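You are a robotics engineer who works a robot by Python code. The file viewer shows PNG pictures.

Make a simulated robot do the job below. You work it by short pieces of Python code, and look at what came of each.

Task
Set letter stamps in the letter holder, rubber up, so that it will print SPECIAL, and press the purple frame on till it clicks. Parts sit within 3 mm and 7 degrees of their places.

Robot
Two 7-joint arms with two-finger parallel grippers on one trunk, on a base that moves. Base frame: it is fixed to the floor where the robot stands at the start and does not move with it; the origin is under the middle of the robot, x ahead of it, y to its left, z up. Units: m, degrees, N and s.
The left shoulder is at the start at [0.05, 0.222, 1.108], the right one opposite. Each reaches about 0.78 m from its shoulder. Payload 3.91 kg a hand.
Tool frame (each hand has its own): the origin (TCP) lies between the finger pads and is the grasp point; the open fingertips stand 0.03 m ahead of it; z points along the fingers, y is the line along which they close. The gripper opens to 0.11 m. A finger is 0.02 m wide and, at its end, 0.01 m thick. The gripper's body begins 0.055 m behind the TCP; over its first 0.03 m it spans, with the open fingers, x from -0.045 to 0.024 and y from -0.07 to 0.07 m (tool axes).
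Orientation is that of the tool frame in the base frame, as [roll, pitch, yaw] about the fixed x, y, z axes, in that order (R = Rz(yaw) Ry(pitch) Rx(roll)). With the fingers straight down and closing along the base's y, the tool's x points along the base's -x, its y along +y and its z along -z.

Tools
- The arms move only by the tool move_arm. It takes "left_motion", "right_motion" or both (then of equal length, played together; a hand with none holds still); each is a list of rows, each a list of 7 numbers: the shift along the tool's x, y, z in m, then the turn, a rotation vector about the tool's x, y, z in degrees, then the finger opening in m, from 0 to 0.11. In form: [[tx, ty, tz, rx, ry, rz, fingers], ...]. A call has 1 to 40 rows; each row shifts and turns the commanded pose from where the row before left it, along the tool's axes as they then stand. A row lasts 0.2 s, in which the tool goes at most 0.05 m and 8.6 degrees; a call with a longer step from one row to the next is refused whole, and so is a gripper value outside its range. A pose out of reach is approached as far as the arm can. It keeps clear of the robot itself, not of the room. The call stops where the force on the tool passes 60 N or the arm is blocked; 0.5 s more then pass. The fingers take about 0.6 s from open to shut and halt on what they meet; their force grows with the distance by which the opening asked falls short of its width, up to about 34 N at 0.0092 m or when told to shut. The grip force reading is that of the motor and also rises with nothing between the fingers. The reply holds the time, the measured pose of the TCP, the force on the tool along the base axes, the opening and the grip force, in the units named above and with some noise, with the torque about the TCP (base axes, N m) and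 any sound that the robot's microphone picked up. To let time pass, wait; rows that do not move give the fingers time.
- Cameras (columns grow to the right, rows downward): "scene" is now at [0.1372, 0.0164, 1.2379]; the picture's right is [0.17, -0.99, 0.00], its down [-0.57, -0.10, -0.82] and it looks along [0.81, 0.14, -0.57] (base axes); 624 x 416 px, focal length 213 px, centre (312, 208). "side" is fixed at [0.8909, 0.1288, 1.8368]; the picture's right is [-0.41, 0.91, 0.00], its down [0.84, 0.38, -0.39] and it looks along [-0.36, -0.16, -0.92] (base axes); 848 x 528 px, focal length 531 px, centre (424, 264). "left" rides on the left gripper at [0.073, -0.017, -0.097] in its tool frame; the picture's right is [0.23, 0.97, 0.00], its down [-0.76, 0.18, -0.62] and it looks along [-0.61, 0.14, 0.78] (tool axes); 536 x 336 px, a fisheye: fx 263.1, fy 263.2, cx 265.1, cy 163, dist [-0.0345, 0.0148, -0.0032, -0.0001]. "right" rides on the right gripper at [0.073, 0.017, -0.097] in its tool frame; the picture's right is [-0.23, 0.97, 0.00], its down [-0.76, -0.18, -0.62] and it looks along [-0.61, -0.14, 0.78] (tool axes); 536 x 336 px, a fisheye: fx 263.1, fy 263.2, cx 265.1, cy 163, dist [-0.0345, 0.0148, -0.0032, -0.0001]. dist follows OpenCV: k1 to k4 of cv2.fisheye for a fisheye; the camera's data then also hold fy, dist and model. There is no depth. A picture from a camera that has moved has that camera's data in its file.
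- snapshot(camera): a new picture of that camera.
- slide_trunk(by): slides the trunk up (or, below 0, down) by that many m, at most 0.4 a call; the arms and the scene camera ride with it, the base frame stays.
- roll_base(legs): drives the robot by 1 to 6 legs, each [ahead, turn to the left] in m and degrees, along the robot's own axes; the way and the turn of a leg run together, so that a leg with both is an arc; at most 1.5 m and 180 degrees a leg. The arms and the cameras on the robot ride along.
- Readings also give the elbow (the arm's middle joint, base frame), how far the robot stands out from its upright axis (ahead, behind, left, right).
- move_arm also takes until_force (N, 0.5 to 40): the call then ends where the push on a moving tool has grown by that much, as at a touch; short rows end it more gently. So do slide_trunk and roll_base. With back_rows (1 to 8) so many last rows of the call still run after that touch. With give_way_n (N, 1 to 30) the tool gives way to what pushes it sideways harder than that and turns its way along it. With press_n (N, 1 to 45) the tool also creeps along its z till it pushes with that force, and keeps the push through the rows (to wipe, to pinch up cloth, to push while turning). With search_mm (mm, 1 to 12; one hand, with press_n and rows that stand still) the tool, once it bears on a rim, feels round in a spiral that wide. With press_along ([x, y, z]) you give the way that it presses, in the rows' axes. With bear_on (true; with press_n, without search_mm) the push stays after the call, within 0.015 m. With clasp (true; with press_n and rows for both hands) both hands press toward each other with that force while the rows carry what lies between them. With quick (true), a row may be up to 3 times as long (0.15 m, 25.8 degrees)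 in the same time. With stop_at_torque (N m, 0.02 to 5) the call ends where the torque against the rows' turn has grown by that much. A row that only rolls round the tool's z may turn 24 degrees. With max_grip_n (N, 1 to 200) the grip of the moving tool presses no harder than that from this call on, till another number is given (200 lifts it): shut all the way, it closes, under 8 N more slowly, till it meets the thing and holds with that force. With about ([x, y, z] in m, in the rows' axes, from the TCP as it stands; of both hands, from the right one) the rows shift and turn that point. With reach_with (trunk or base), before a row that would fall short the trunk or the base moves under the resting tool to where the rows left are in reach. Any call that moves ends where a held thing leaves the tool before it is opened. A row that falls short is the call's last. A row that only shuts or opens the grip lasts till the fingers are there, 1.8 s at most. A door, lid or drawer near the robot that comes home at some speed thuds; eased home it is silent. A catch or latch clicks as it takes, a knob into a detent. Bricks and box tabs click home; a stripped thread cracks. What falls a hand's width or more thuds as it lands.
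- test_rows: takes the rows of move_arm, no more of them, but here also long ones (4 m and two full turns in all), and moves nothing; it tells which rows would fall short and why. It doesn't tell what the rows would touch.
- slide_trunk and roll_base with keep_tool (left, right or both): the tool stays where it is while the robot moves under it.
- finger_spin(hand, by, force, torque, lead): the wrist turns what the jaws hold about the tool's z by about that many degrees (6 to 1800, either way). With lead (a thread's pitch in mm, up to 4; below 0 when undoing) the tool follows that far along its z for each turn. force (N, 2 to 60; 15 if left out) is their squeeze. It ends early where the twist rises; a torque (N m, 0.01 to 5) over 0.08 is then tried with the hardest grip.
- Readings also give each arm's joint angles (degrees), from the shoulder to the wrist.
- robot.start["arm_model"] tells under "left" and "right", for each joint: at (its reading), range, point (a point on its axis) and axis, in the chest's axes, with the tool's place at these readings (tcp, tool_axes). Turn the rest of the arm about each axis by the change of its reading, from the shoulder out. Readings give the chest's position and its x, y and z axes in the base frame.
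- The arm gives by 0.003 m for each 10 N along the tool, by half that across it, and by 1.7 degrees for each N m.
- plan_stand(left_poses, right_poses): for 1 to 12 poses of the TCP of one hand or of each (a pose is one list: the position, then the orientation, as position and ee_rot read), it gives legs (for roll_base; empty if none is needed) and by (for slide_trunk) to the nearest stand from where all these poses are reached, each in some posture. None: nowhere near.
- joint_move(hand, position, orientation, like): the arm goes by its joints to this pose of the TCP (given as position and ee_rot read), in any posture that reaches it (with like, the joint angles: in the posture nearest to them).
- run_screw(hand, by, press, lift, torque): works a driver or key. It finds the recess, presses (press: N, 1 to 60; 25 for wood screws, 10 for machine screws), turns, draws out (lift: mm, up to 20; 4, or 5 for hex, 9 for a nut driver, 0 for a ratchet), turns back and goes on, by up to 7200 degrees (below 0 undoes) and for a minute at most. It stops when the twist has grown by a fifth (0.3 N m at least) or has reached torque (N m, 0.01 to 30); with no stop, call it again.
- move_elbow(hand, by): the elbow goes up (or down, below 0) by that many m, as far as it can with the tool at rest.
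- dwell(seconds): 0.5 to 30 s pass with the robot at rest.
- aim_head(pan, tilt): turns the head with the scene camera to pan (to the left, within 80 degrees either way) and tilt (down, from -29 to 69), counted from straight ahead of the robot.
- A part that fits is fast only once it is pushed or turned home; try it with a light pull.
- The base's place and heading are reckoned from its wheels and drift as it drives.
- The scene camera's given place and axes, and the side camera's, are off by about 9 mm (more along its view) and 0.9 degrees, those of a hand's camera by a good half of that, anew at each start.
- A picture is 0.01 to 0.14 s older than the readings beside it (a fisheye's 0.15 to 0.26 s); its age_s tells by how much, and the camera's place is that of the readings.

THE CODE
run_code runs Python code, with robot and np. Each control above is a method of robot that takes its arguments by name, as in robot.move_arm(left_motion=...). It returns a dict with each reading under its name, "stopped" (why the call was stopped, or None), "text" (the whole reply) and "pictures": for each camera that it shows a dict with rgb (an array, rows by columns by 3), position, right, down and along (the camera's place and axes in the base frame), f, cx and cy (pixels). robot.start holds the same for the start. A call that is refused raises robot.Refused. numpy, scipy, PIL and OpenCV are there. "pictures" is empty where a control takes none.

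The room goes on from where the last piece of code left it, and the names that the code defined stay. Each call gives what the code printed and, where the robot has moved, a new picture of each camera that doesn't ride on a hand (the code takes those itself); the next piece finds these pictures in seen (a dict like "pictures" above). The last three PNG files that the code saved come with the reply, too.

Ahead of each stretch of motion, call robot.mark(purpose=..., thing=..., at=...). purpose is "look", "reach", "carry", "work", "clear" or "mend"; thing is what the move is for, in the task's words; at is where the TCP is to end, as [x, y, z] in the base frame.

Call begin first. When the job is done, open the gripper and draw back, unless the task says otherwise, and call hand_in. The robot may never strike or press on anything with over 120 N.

Request:
begin()

```text
The code runs in /workdir/runs/start0.
clock: 0.0
left_position: [0.3587, 0.1829, 1.1535]
left_ee_rot: [-180.0, -0.1, 179.9]
left_contact_force: [0.4, -0.5, -0.2]
left_moment: [0.0, 0.0, 0.02]
left_opening: 0.1099
left_grip_force: 0.0
left_joint angles: [117.8, 44.7, -78.0, 104.4, 119.3, -114.0, 68.3]
left_elbow: [0.2458, 0.4164, 1.2155]
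right_position: [0.3112, -0.1419, 1.1959]
right_ee_rot: [-180.0, 0.0, -180.0]
right_contact_force: [-0.3, 0.2, 1.1]
right_moment: [0.02, -0.02, -0.03]
right_opening: 0.1101
right_grip_force: 0.0
right_joint angles: [124.4, 37.8, -74.4, 104.6, -50.8, 115.2, -100.1]
right_elbow: [0.2516, -0.389, 1.2519]
trunk travel left (down, up): [-0.35, 0.132]
robot x, y, heading: [0.0033, 0.0012, -0.1]
stands out: [0.405, 0.293, 0.484, 0.455]
chest position: [-0.0003, -0.001, 1.108]
chest axes: [[1.0, 0.0, 0.0], [0.0, 1.0, 0.0], [0.0, 0.0, 1.0]]
head pan, tilt: [9.6, 35.0]
at 0 s; pictures: scene, side
```

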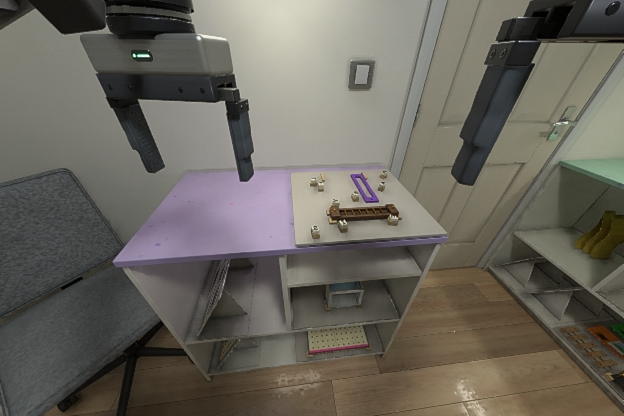

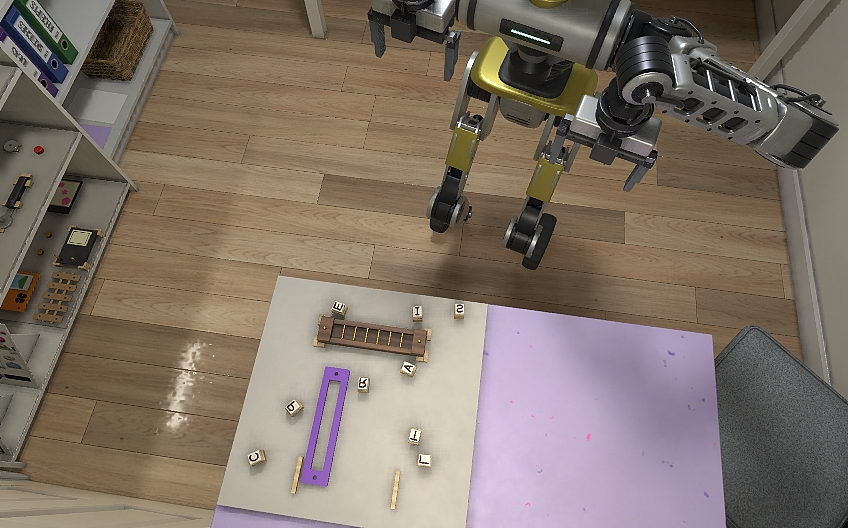

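```python
import numpy as np, cv2
from PIL import Image
print(robot.start.keys())
for k,v in robot.start.items():
    if k not in('pictures','text'): print(k,v)
for c,p in robot.start['pictures'].items():
    print(c,{k:v for k,v in p.items() if k!='rgb'})
def crop(rgb,x0,y0,x1,y1,s,name):
    im=cv2.resize(rgb[y0:y1,x0:x1],None,fx=s,fy=s,interpolation=cv2.INTER_CUBIC)
    Image.fromarray(im).save(name)
P=robot.start['pictures']
crop(P['side']['rgb'],220,270,500,528,4,'a.png')
crop(P['scene']['rgb'],280,155,460,255,6,'b.png')
```

```text
dict_keys(['stopped', 'text', 'clock', 'left_position', 'left_ee_rot', 'left_contact_force', 'left_moment', 'left_opening', 'left_grip_force', 'left_joint angles', 'left_elbow', 'right_position', 'right_ee_rot', 'right_contact_force', 'right_moment', 'right_opening', 'right_grip_force', 'right_joint angles', 'right_elbow', 'trunk travel left (down, up)', 'robot x, y, heading', 'stands out', 'chest position', 'chest axes', 'head pan, tilt', 'pictures', 'arm_model'])
stopped None
clock 0.0
left_position [0.3587, 0.1829, 1.1535]
left_ee_rot [-180.0, -0.1, 179.9]
left_contact_force [0.4, -0.5, -0.2]
left_moment [0.0, 0.0, 0.02]
left_opening 0.1099
left_grip_force 0.0
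left_joint angles [117.8, 44.7, -78.0, 104.4, 119.3, -114.0, 68.3]
left_elbow [0.2458, 0.4164, 1.2155]
right_position [0.3112, -0.1419, 1.1959]
right_ee_rot [-180.0, 0.0, -180.0]
right_contact_force [-0.3, 0.2, 1.1]
right_moment [0.02, -0.02, -0.03]
right_opening 0.1101
right_grip_force 0.0
right_joint angles [124.4, 37.8, -74.4, 104.6, -50.8, 115.2, -100.1]
right_elbow [0.2516, -0.389, 1.2519]
trunk travel left (down, up) [-0.35, 0.132]
robot x, y, heading [0.0033, 0.0012, -0.1]
stands out [0.405, 0.293, 0.484, 0.455]
chest position [-0.0003, -0.001, 1.108]
chest axes [[1.0, 0.0, 0.0], [0.0, 1.0, 0.0], [0.0, 0.0, 1.0]]
head pan, tilt [9.6, 35.0]
arm_model {'left': {'at': [117.83, 44.68, -77.99, 104.41, 119.32, -114.0, 68.3], 'range': [[-66.0, 170.0], [-23.0, 147.0], [-147.0, 147.0], [2.0, 144.0], [-164.0, 164.0], [-115.0, 115.0], [-172.0, 172.0]], 'point': [[0.05, 0.1578, 0.0], [0.05, 0.2222, 0.0], [0.1061, 0.285, 0.0296], [0.2474, 0.4176, 0.1089], [0.2933, 0.3495, 0.1553], [0.3596, 0.1834, 0.2349], [0.3596, 0.1834, 0.1799]], 'axis': [[0.0, -1.0, 0.0], [-0.4668, 0.0, 0.8844], [-0.6288, -0.7032, -0.3319], [0.586, -0.148, -0.7967], [-0.3385, 0.8486, -0.4066], [-0.9289, -0.3704, 0.0003], [0.0003, 0.0, 1.0]], 'slides': [False, False, False, False, False, False, False], 'tcp': [0.3595, 0.1834, 0.0449], 'tool_axes': [[-1.0, -0.0008, 0.0003], [-0.0008, 1.0, 0.0], [-0.0003, 0.0, -1.0]]}, 'right': {'at': [124.4, 37.76, -74.35, 104.56, -50.8, 115.16, -100.14], 'range': [[-66.0, 170.0], [-23.0, 147.0], [-147.0, 147.0], [2.0, 144.0], [-164.0, 164.0], [-115.0, 115.0], [-172.0, 172.0]], 'point': [[0.05, -0.1578, 0.0], [0.05, -0.2222, 0.0], [0.1082, -0.2769, 0.0399], [0.2508, -0.3893, 0.144], [0.2798, -0.3152, 0.1947], [0.311, -0.1407, 0.278], [0.3111, -0.1407, 0.223]], 'axis': [[0.0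, -1.0, 0.0], [0.5649, 0.0, -0.8251], [0.6523, -0.6124, 0.4466], [-0.6803, -0.2132, 0.7013], [0.1595, 0.8908, 0.4255], [-0.9843, 0.1762, -0.0001], [0.0001, 0.0004, -1.0]], 'slides': [False, False, False, False, False, False, False], 'tcp': [0.3111, -0.1407, 0.088], 'tool_axes': [[-1.0, 0.0003, -0.0001], [0.0003, 1.0, 0.0004], [0.0001, 0.0004, -1.0]]}}
scene {'position': array([0.1372, 0.0164, 1.2379]), 'right': array([ 0.1662, -0.9861,  0.    ]), 'down': array([-0.5659, -0.0954, -0.8189]), 'along': array([ 0.8075,  0.1361, -0.5739]), 'f': 213.4, 'cx': 312.0, 'cy': 208.0, 'age_s': 0.098}
right {'position': array([ 0.239 , -0.1233,  1.2951]), 'right': array([2.274e-01, 9.738e-01, 3.000e-04]), 'down': array([ 0.7614, -0.178 ,  0.6234]), 'along': array([ 0.6072, -0.1415, -0.7818]), 'f': 263.1, 'cx': 265.1, 'cy': 163.0, 'fy': 263.2, 'dist': array([-0.0345,  0.0148, -0.0032, -0.0001]), 'model': 'fisheye', 'age_s': 0.201}
left {'position': array([0.2857, 0.1663, 1.2498]), 'right': array([-2.266e-01,  9.740e-01,  4.000e-04]), 'down': array([0.7615, 0.1771, 0.6235]), 'along': array([ 0.6072,  0.1415, -0.7818]), 'f': 263.1, 'cx': 265.1, 'cy': 163.0, 'fy': 263.2, 'dist': array([-0.0345,  0.0148, -0.0032, -0.0001]), 'model': 'fisheye', 'age_s': 0.217}
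side {'position': array([0.8909, 0.1288, 1.8368]), 'right': array([-0.4109,  0.9117,  0.    ]), 'down': array([ 0.8393,  0.3783, -0.3906]), 'along': array([-0.3561, -0.1605, -0.9206]), 'f': 531.0, 'cx': 424.0, 'cy': 264.0, 'age_s': 0.1}
at 0 s; pictures: a.png, b.png
```

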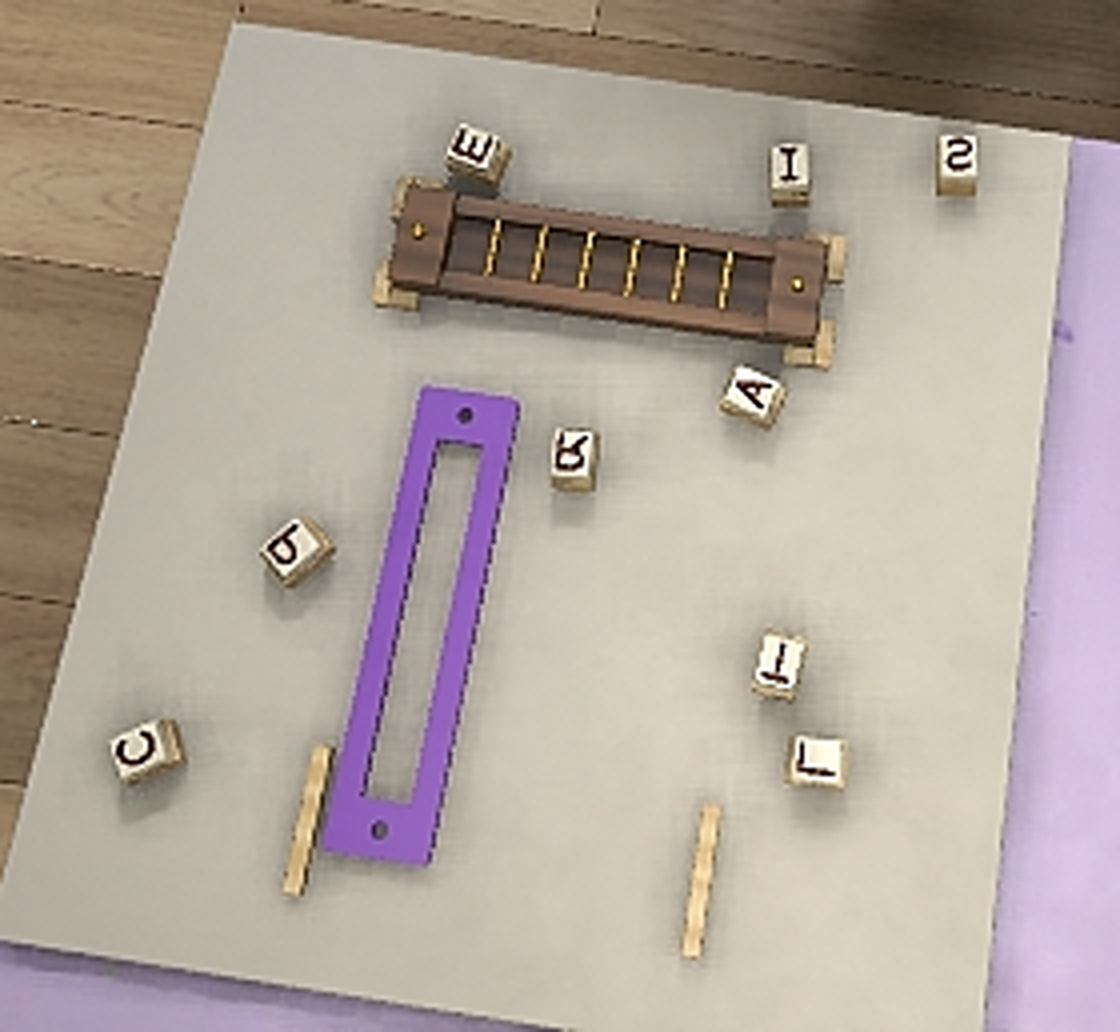

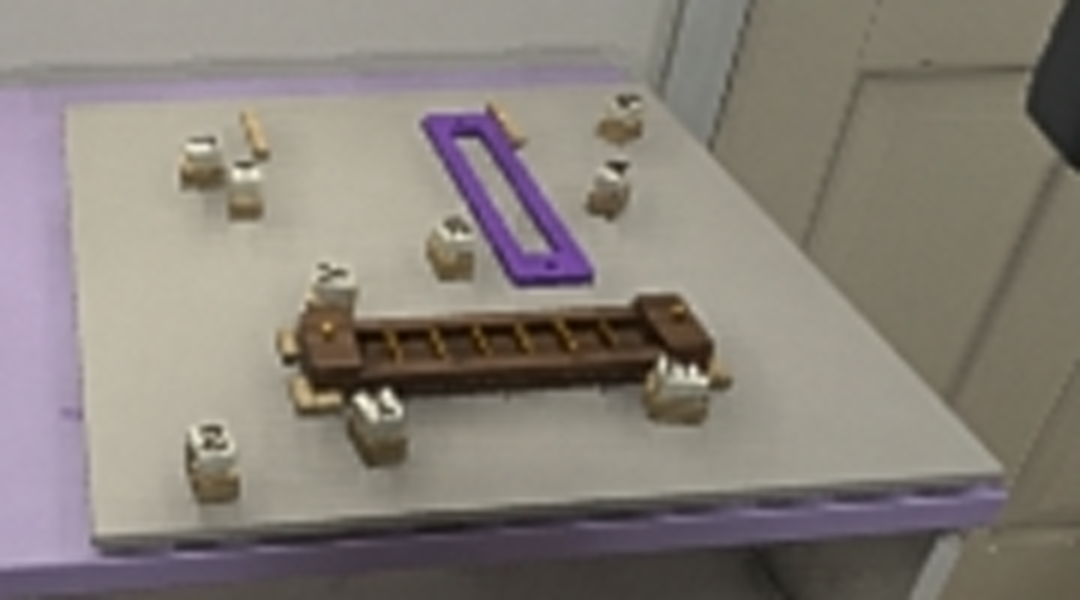

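```python
def ray(p,u,v):
    if p.get('model')=='fisheye':
        K=np.array([[p['f'],0,p['cx']],[0,p['fy'],p['cy']],[0,0,1.]])
        x,y=cv2.fisheye.undistortPoints(np.array([[[u,v]]],float),K,np.array(p['dist'],float))[0,0]
    else:
        x,y=(u-p['cx'])/p['f'],(v-p['cy'])/p['f']
    d=np.array(p['right'])*x+np.array(p['down'])*y+np.array(p['along'])
    return np.array(p['position'],float),d/np.linalg.norm(d)
def onz(p,u,v,z):
    o,d=ray(p,u,v); return o+d*(z-o[2])/d[2]
def proj(p,X):
    X=np.atleast_2d(X)-np.array(p['position'])
    c=np.stack([X@p['right'],X@p['down'],X@p['along']],1)
    if p.get('model')=='fisheye':
        r=np.hypot(c[:,0],c[:,1]); th=np.arctan2(r,c[:,2]); k=p['dist']
        td=th*(1+k[0]*th**2+k[1]*th**4+k[2]*th**6+k[3]*th**8)
        s=td/np.maximum(r,1e-9)
        return np.stack([p['f']*c[:,0]*s+p['cx'],p['fy']*c[:,1]*s+p['cy']],1)
    return np.stack([p['f']*c[:,0]/c[:,2]+p['cx'],p['f']*c[:,1]/c[:,2]+p['cy']],1)
def tri(obs):
    A=np.zeros((3,3));b=np.zeros(3);R=[]
    for p,u,v in obs:
        o,d=ray(p,u,v);M=np.eye(3)-np.outer(d,d);A+=M;b+=M@o;R.append((o,M))
    X=np.linalg.solve(A,b)
    return X,[round(float(np.linalg.norm(M@(X-o))),4) for o,M in R]
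sd=lambda u,v:(P['side'],220+(u+.5)/4-.5,270+(v+.5)/4-.5)
sc=lambda u,v:(P['scene'],280+(u+.5)/6-.5,155+(v+.5)/6-.5)
np.set_printoptions(precision=4,suppress=True,linewidth=150)
for n,a,b in [('pinR',(417,231),(678,311)),('pinL',(797,284),(326,328)),('S',(958,155),(212,438)),('I',(790,163),(377,402)),('E',(474,145),(682,368)),('A',(753,388),(333,272)),('R',(572,452),(455,228)),('P',(287,547),(614,168)),('C',(135,748),(627,102)),('T',(778,662),(246,167)),('L',(815,758),(203,143)),('hole1',(465,414),(549,265)),('bc1',(235,23),(1003,471)),('bc2',(1072,139),(95,538))]:
    print(n,*tri([sd(*a),sc(*b)]))
for c in('left','right'):
    r=robot.snapshot(camera=c)
    Image.fromarray(r['pictures'][c]['rgb']).resize((1072,672),Image.BICUBIC).save(c+'.png')
```

```text
pinR [ 0.7131 -0.1487  0.8665] [0.0103, 0.0103]
pinL [0.6614 0.0268 0.8704] [0.0115, 0.0115]
S [0.5709 0.0702 0.8682] [0.0112, 0.0112]
I [ 0.609  -0.001   0.8686] [0.0113, 0.0113]
E [ 0.6642 -0.1443  0.8657] [0.0104, 0.0104]
A [0.7139 0.028  0.87  ] [0.0109, 0.0109]
R [ 0.7743 -0.0352  0.8681] [0.0102, 0.0102]
P [ 0.8646 -0.1313  0.8677] [0.0106, 0.0106]
C [ 0.9647 -0.1493  0.8664] [0.0103, 0.0103]
T [0.8175 0.0885 0.8723] [0.011, 0.011]
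L [0.8462 0.1193 0.871 ] [0.0111, 0.0111]
hole1 [ 0.7772 -0.0911  0.8479] [0.011, 0.011]
bc1 [ 0.6504 -0.2952  0.8341] [0.0097, 0.0097]
bc2 [0.5297 0.1157 0.839 ] [0.0108, 0.0108]
at 0 s; pictures: left.png, right.png
```

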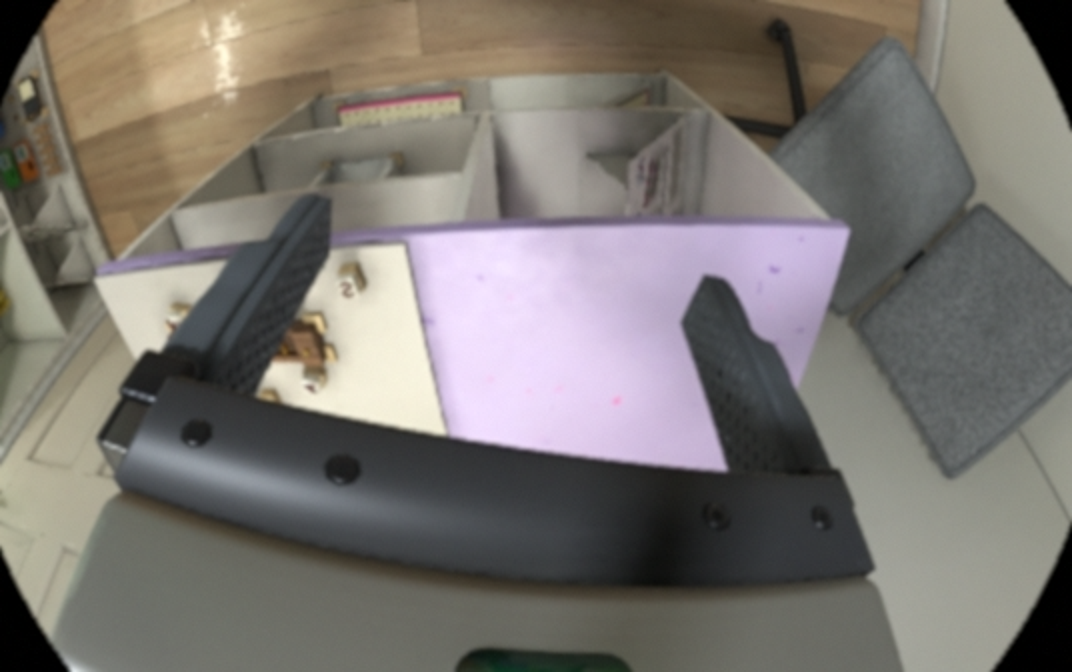

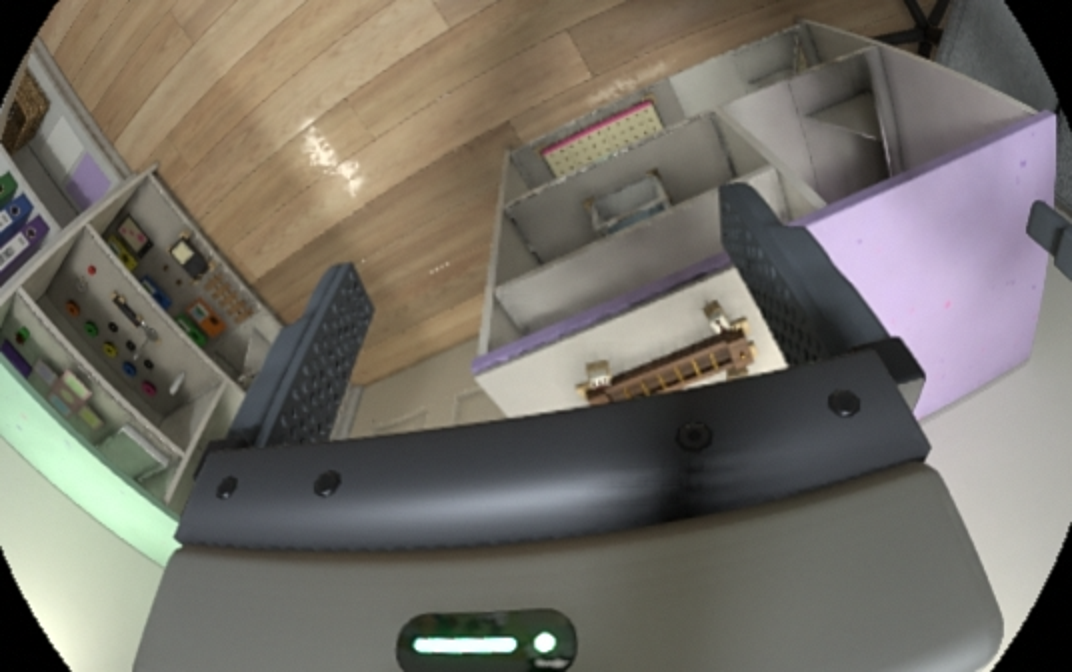

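```python
def snap(c,n=1):
    ps=[robot.snapshot(camera=c) for _ in range(n)]
    p=dict(ps[-1]['pictures'][c]); p['rgb']=np.mean([q['pictures'][c]['rgb'].astype(np.float32) for q in ps],0).round().astype(np.uint8)
    p['r']=ps[-1]; p['all']=[{k:v for k,v in q.items() if k!='pictures'} for q in ps]
    return p
S0=snap('side',6); H0=snap('scene',6); L0=snap('left',4); R0=snap('right',4)
print(S0['r']['text'])
def ortho(p,z,c,yaw,w,h,res=0.0004):
    # top view: up in the picture = direction yaw
    a=np.radians(yaw);u=np.array([np.cos(a),np.sin(a),0]);r=np.array([np.sin(a),-np.cos(a),0])
    W,H=int(round(w/res)),int(round(h/res))
    jj,ii=np.meshgrid((np.arange(W)-(W-1)/2)*res,(np.arange(H)-(H-1)/2)*res)
    X=np.array([c[0],c[1],z])+jj[...,None]*r-ii[...,None]*u
    uv=proj(p,X.reshape(-1,3)).reshape(H,W,2).astype(np.float32)
    return cv2.remap(p['rgb'],uv[...,0],uv[...,1],cv2.INTER_CUBIC)
Image.fromarray(ortho(S0,0.868,(0.78,-0.03),16.4,0.46,0.46)).save('a.png')
crop(H0['rgb'],280,155,460,255,7,'b.png')
```

```text
taken
at 0 s; pictures: a.png, b.png
```

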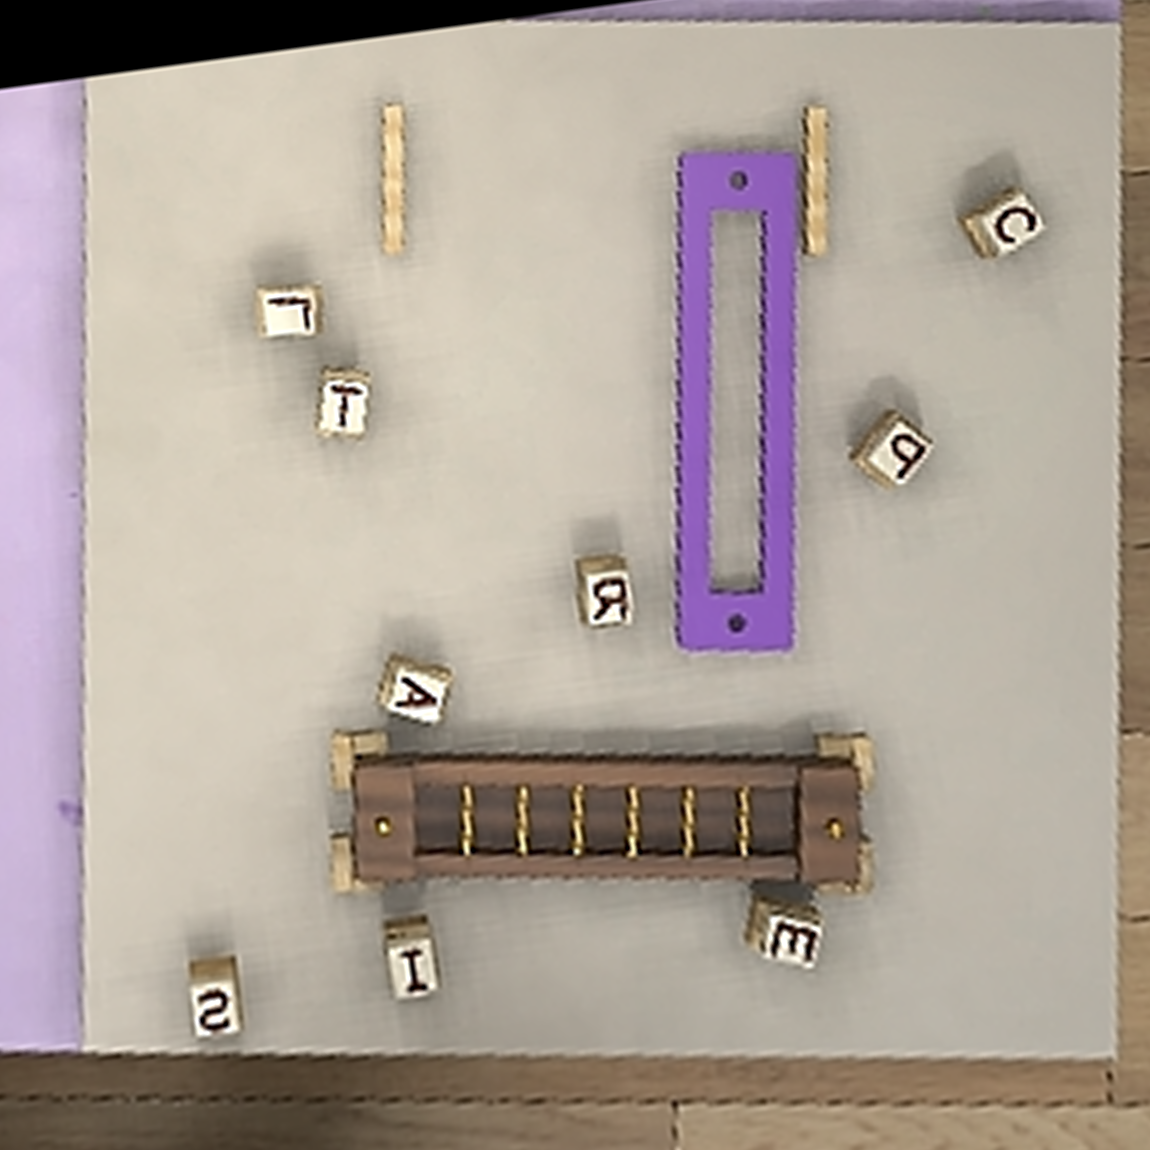

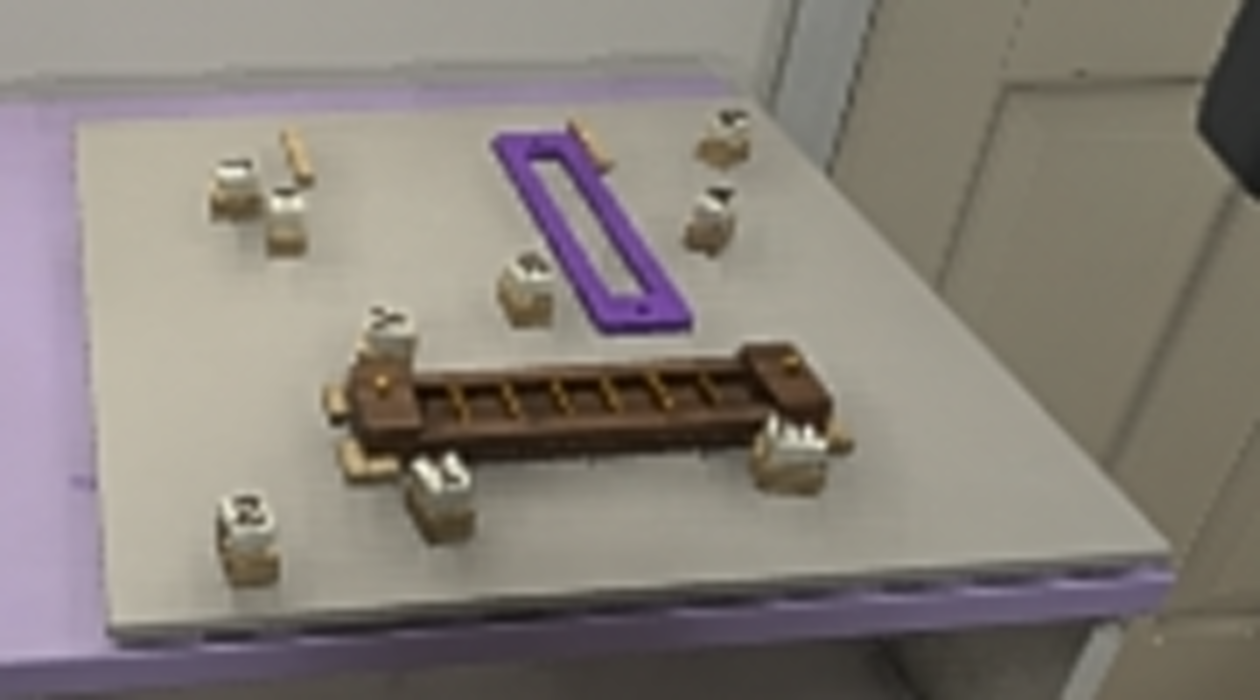

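```python
from scipy.spatial.transform import Rotation as Rot
print(np.abs(S0['rgb'].astype(int)-P['side']['rgb']).mean())
def Rdown(psi):
    # fingers down, tool y along heading psi (deg)
    a=np.radians(psi); y=np.array([np.cos(a),np.sin(a),0]); z=np.array([0,0,-1.]); return np.stack([np.cross(y,z),y,z],1)
def rpy(R): return list(Rot.from_matrix(R).as_euler('xyz',degrees=True))
T0=16.4
st={'S':(0.571,0.070,0),'I':(0.609,-0.001,0),'E':(0.664,-0.144,80),'A':(0.714,0.028,-110),'P':(0.865,-0.131,45),'C':(0.965,-0.149,35),'L':(0.846,0.119,90)}
poses=[[x,y,0.89]+rpy(Rdown(T0+a)) for x,y,a in st.values()]
poses+= [[0.965,-0.149,0.95]+rpy(Rdown(T0+35)),[0.846,0.119,0.95]+rpy(Rdown(T0+90)),[0.706,-0.125,0.89]+rpy(Rdown(T0)),[0.668,0.003,0.89]+rpy(Rdown(T0))]
poses=[[float(x) for x in p] for p in poses]
r=robot.plan_stand(right_poses=poses); print(r['text'])
ims=[]
for n,(x,y,a) in list(st.items())+[('R',(0.774,-0.035,0)),('T',(0.8175,0.0885,0))]:
    pass
oc={'S':(214,1012),'I':(413,970),'E':(795,941),'A':(415,693),'P':(906,455),'C':(1015,225),'L':(290,313),'R':(610,600),'T':(345,405)}
a=np.radians(T0);U=np.array([np.cos(a),np.sin(a),0]);V=np.array([-np.sin(a),np.cos(a),0])
for n,(j,i) in oc.items():
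    c=np.array([0.78,-0.03,0])-(j-574.5)*.0004*V-(i-574.5)*.0004*U
    ims.append(ortho(S0,0.868,c,T0,0.06,0.06,0.06/360))
Image.fromarray(np.vstack([np.hstack(ims[i:i+3]) for i in (0,3,6)])).save('a.png')
```

```text
0.6352700054793216
legs: [[0.0, -18.4], [0.2372, 0.0], [0.0, 78.4]]
by: 0.0
at 0 s; pictures: scene, side, a.png
```

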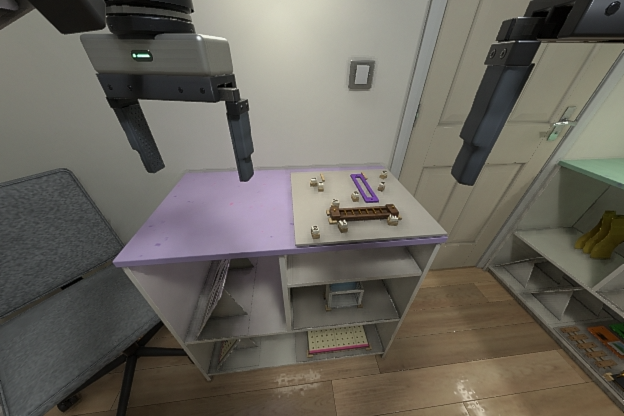

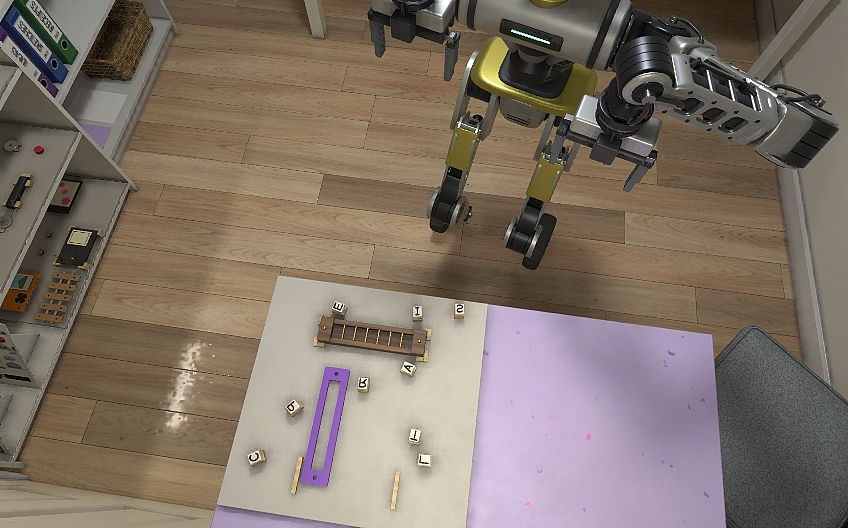

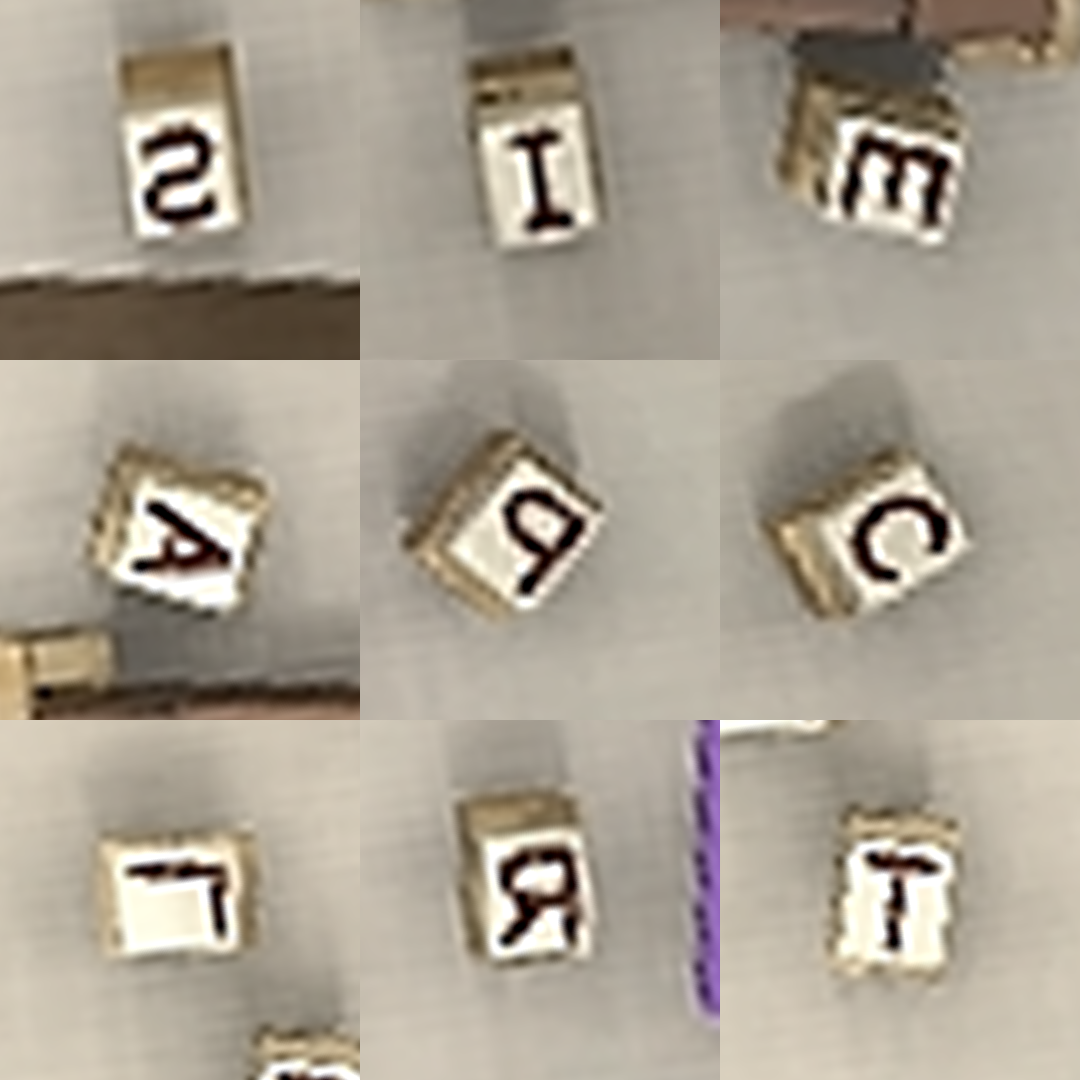

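```python
robot.mark(purpose="reach",thing="letter stamps and holder on the table",at=[0.65,-0.02,1.196])
r=robot.roll_base(legs=[[0.195,0.0],[0.11,18.0]]); print(r['text'])
robot.mark(purpose="look",thing="letter holder and stamps",at=[float(x) for x in r['right_position']])
r=robot.aim_head(pan=-22,tilt=55); print(r['text'])
```

```text
clock: 5.1
left_position: [0.5843, 0.2402, 1.1524]
left_ee_rot: [-180.0, 0.0, -170.9]
left_contact_force: [0.3, 1.1, -0.8]
left_moment: [0.02, 0.05, -0.01]
left_opening: 0.1099
left_grip_force: 0.2
left_joint angles: [117.8, 44.7, -78.0, 104.4, 119.3, -114.0, 68.3]
left_elbow: [0.4379, 0.4538, 1.2199]
right_position: [0.5874, -0.0881, 1.197]
right_ee_rot: [-180.0, 0.0, -171.0]
right_contact_force: [0.2, 0.1, 0.3]
right_moment: [0.04, 0.01, 0.02]
right_opening: 0.1101
right_grip_force: 0.1
right_joint angles: [124.4, 37.8, -74.4, 104.6, -50.8, 115.2, -100.1]
right_elbow: [0.5651, -0.3415, 1.25]
trunk travel left (down, up): [-0.35, 0.132]
robot x, y, heading: [0.2566, 0.0068, 9.1]
stands out: [0.405, 0.293, 0.484, 0.455]
chest position: [0.2576, 0.0021, 1.1074]
chest axes: [[0.9875, 0.1574, 0.0], [-0.1574, 0.9875, 0.0], [0.0, 0.0, 1.0]]
head pan, tilt: [9.6, 35.0]
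stops so far: 1
stopped in leg 2: the robot was blocked (the scanner: something stands in the base's way); the commanded pose is now the measured one
clock: 6.4
left_position: [0.5843, 0.2402, 1.1524]
left_ee_rot: [-180.0, 0.0, -170.9]
left_contact_force: [0.7, 0.8, 0.7]
left_moment: [0.04, 0.0, -0.01]
left_opening: 0.1099
left_grip_force: 0.0
left_joint angles: [117.8, 44.7, -78.0, 104.4, 119.3, -114.0, 68.3]
left_elbow: [0.4379, 0.4538, 1.2199]
right_position: [0.5874, -0.0881, 1.197]
right_ee_rot: [-180.0, 0.0, -171.0]
right_contact_force: [0.0, -0.7, -0.2]
right_moment: [-0.02, 0.03, -0.01]
right_opening: 0.1101
right_grip_force: 0.1
right_joint angles: [124.4, 37.8, -74.4, 104.6, -50.8, 115.2, -100.1]
right_elbow: [0.5651, -0.3415, 1.25]
trunk travel left (down, up): [-0.35, 0.132]
robot x, y, heading: [0.2566, 0.0068, 9.1]
stands out: [0.405, 0.293, 0.484, 0.455]
chest position: [0.2576, 0.0021, 1.1074]
chest axes: [[0.9875, 0.1574, 0.0], [-0.1574, 0.9875, 0.0], [0.0, 0.0, 1.0]]
head pan, tilt: [-20.4, 54.0]
stops so far: 1
at 6 s; pictures: scene, side
```

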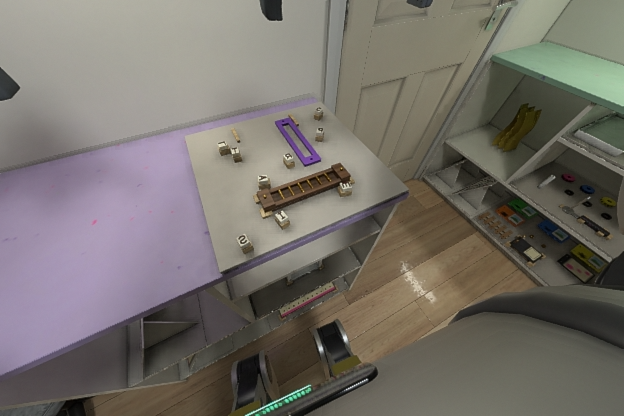

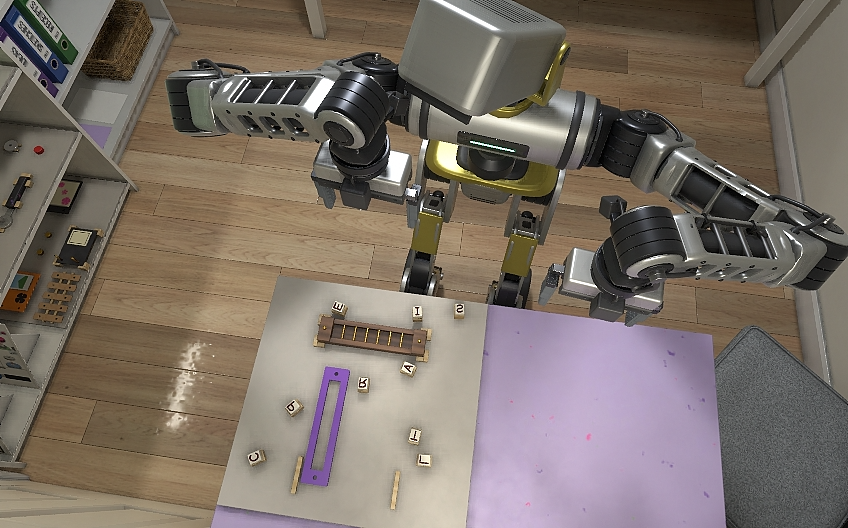

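```python
S1=snap('side',6); H1=snap('scene',6); L1=snap('left',4); R1=snap('right',4)
r=robot.plan_stand(right_poses=poses); print(r['text'])
for i,p in enumerate(poses):
    print(i,np.round(p,3),robot.plan_stand(right_poses=[p])['text'].replace('\n',' | '))
Image.fromarray(R1['rgb']).resize((1072,672),Image.BICUBIC).save('right.png')
crop(H1['rgb'],200,95,400,275,6,'b.png')
```

```text
legs: [[0.0, -90.0], [0.225, 0.0], [0.0, 150.0]]
by: 0.1
0 [  0.571   0.07    0.89  180.      0.    106.4  ] legs: [] | by: 0.0
1 [  0.609  -0.001   0.89  180.      0.    106.4  ] legs: [] | by: 0.0
2 [   0.664   -0.144    0.89  -180.       0.    -173.6  ] legs: [] | by: 0.0
3 [  0.714   0.028   0.89  180.      0.     -3.6  ] legs: [] | by: 0.0
4 [  0.865  -0.131   0.89  180.      0.    151.4  ] legs: [[0.0, -90.0], [0.15, 0.0], [0.0, 120.0]] | by: 0.0
5 [  0.965  -0.149   0.89  180.      0.    141.4  ] legs: [[0.0, -90.0], [0.15, 0.0], [0.0, 150.0]] | by: 0.0
6 [   0.846    0.119    0.89  -180.       0.    -163.6  ] legs: [[-0.075, 0.0], [0.0, 60.0]] | by: 0.0
7 [  0.965  -0.149   0.95  180.      0.    141.4  ] legs: [[0.0, -90.0], [0.15, 0.0], [0.0, 150.0]] | by: 0.0
8 [   0.846    0.119    0.95  -180.       0.    -163.6  ] legs: [[-0.075, 0.0], [0.0, 60.0]] | by: 0.0
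9 [  0.706  -0.125   0.89  180.      0.    106.4  ] legs: [] | by: 0.0
10 [  0.668   0.003   0.89  180.      0.    106.4  ] legs: [] | by: 0.0
at 6 s; pictures: scene, side, right.png, b.png
```

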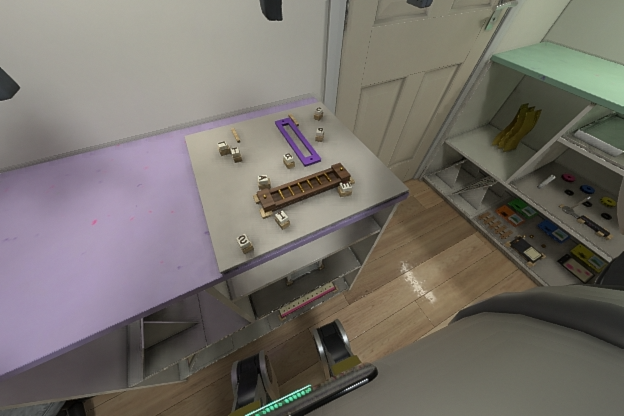

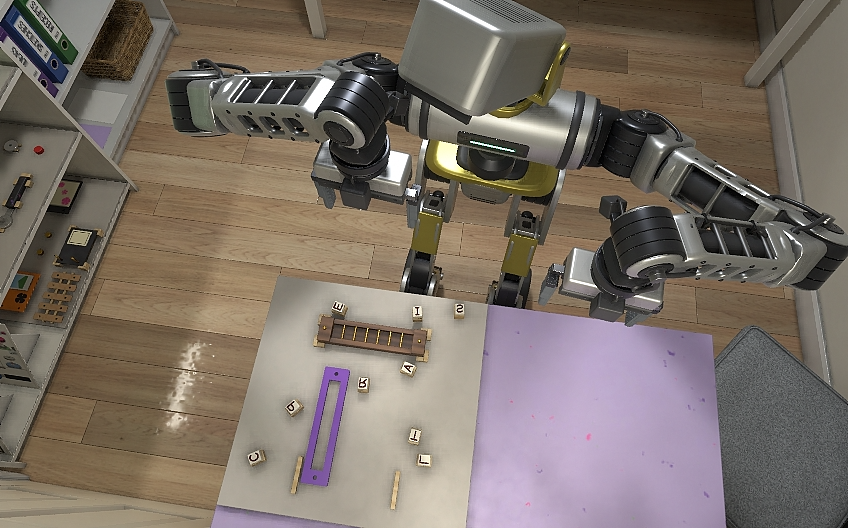

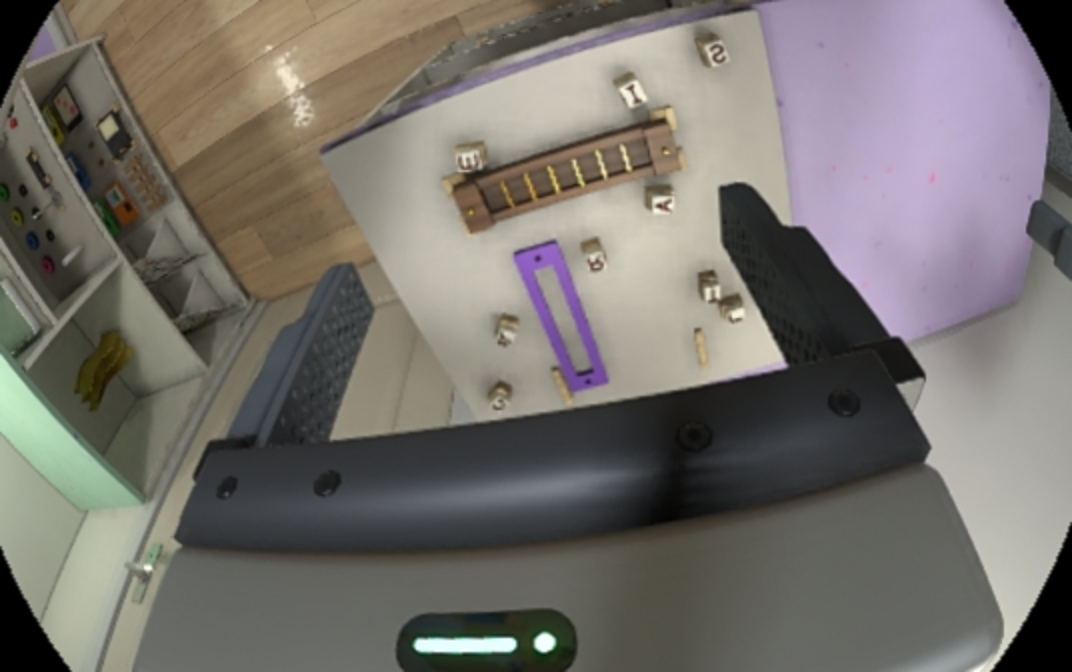

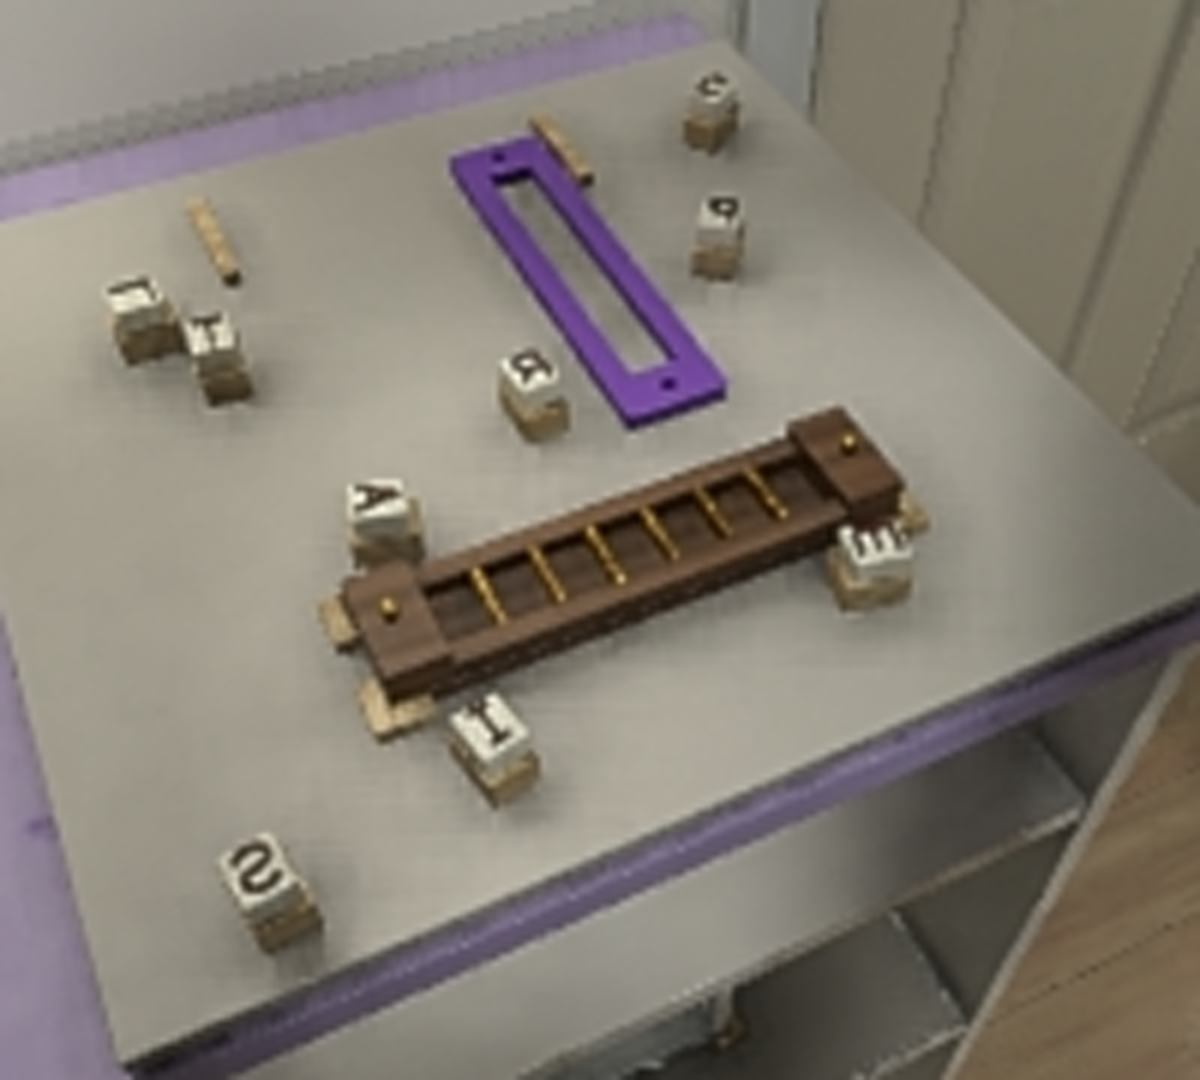

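```python
AM=robot.start['arm_model']['right']
def fk(q,AM=AM):
    T=np.eye(4);pts=[]
    for i in range(7):
        p=np.array(AM['point'][i]);ax=np.array(AM['axis'][i]);ax/=np.linalg.norm(ax)
        pts.append((T@np.r_[p,1])[:3])
        R=Rot.from_rotvec(ax*np.radians(q[i]-AM['at'][i])).as_matrix();M=np.eye(4);M[:3,:3]=R;M[:3,3]=p-R@p;T=T@M
    return (T@np.r_[AM['tcp'],1])[:3],T[:3,:3]@np.array(AM['tool_axes']).T,np.array(pts)
for e in (2,20,30,40,60,104,130,144):
    q=list(AM['at']);q[3]=e;_,_,pp=fk(q);print(e,np.linalg.norm(pp[5]-pp[1]))
def pose_of(r,h='right'):
    return np.array(r[h+'_position'],float),Rot.from_euler('xyz',r[h+'_ee_rot'],degrees=True).as_matrix()
def row(p0,R0,p1,R1,g):
    return [float(x) for x in np.r_[R0.T@(np.array(p1)-p0),Rot.from_matrix(R0.T@R1).as_rotvec(degrees=True),g]]
cur=robot.dwell if False else None
last=r0={'right_position':[0.5874,-0.0881,1.197],'right_ee_rot':[-180,0,-171.0]}
p0,R0_=pose_of(last)
for d in (0.52,0.54,0.56,0.57,0.58):
    t=np.array([0.342+d,-0.2,0.90])
    print(d,robot.test_rows(right_motion=[row(p0,R0_,t,Rdown(60),0.05)])['text'].replace('\n',' | '))
for n,t in (('S',[0.571,0.07,0.89]),('E',[0.664,-0.144,0.89]),('near',[0.56,-0.2,0.89]),('near2',[0.48,0.02,0.89])):
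    print(n,robot.test_rows(right_motion=[row(p0,R0_,t,Rdown(16),0.05)])['text'].replace('\n',' | '))
```

```text
2 0.5863044720490644
20 0.5837234101791601
30 0.5760618939924569
40 0.5640174488995636
60 0.527179462769258
104 0.39207166209754013
130 0.2837814420435822
144 0.21908534390469597
0.52 every row is in reach
0.54 every row is in reach
0.56 every row is in reach
0.57 every row is in reach
0.58 every row is in reach
S every row is in reach
E every row is in reach
near every row is in reach
near2 every row is in reach
at 6 s; pictures: scene, side
```

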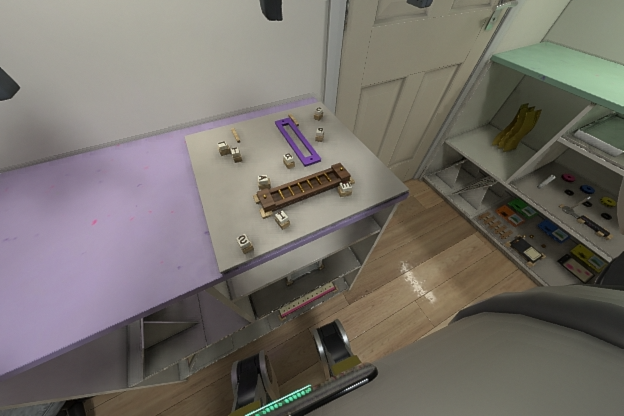

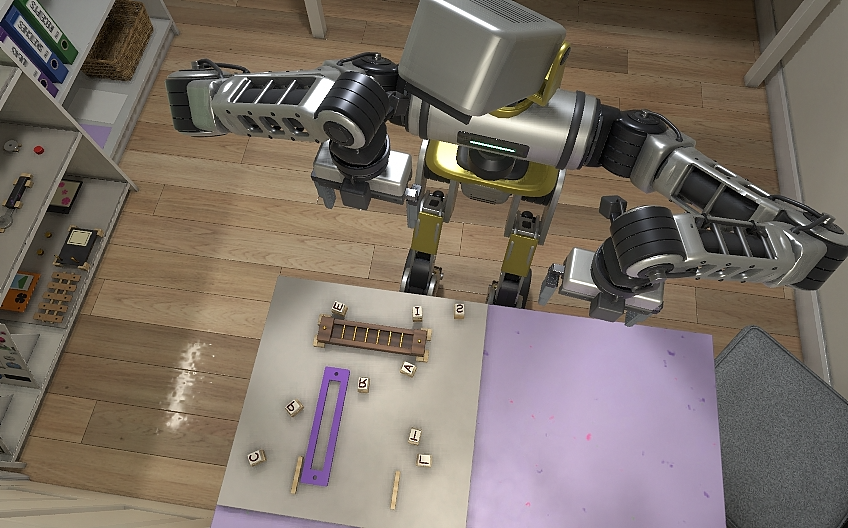

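```python
robot.mark(purpose="reach",thing="letter stamps on the table",at=[0.60,0.04,1.197])
r=robot.roll_base(legs=[[0.0,22.0]]); print(r['text']); last=r
S2=snap('side',6); H2=snap('scene',6); L2=snap('left',4); R2=snap('right',6)
Image.fromarray(R2['rgb']).resize((1072,672),Image.BICUBIC).save('right.png')
```

```text
clock: 8.1
left_position: [0.4749, 0.3439, 1.1524]
left_ee_rot: [-179.9, 0.1, -149.4]
left_contact_force: [0.6, -0.3, -1.0]
left_moment: [0.01, 0.01, -0.01]
left_opening: 0.1099
left_grip_force: 0.0
left_joint angles: [117.8, 44.7, -78.0, 104.4, 119.3, -114.0, 68.3]
left_elbow: [0.2562, 0.4879, 1.2166]
right_position: [0.5961, 0.0399, 1.1957]
right_ee_rot: [180.0, -0.1, -149.5]
right_contact_force: [-0.2, -0.6, 0.3]
right_moment: [0.02, 0.01, 0.01]
right_opening: 0.1101
right_grip_force: 0.0
right_joint angles: [124.4, 37.8, -74.3, 104.6, -50.8, 115.2, -100.1]
right_elbow: [0.6709, -0.2058, 1.2524]
trunk travel left (down, up): [-0.35, 0.132]
robot x, y, heading: [0.2603, 0.0005, 30.3]
stands out: [0.405, 0.293, 0.484, 0.455]
chest position: [0.2577, 0.002, 1.1074]
chest axes: [[0.8612, 0.5083, 0.0], [-0.5083, 0.8612, 0.0001], [0.0001, -0.0001, 1.0]]
head pan, tilt: [-20.4, 54.0]
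stops so far: 1
at 8 s; pictures: scene, side, right.png
```

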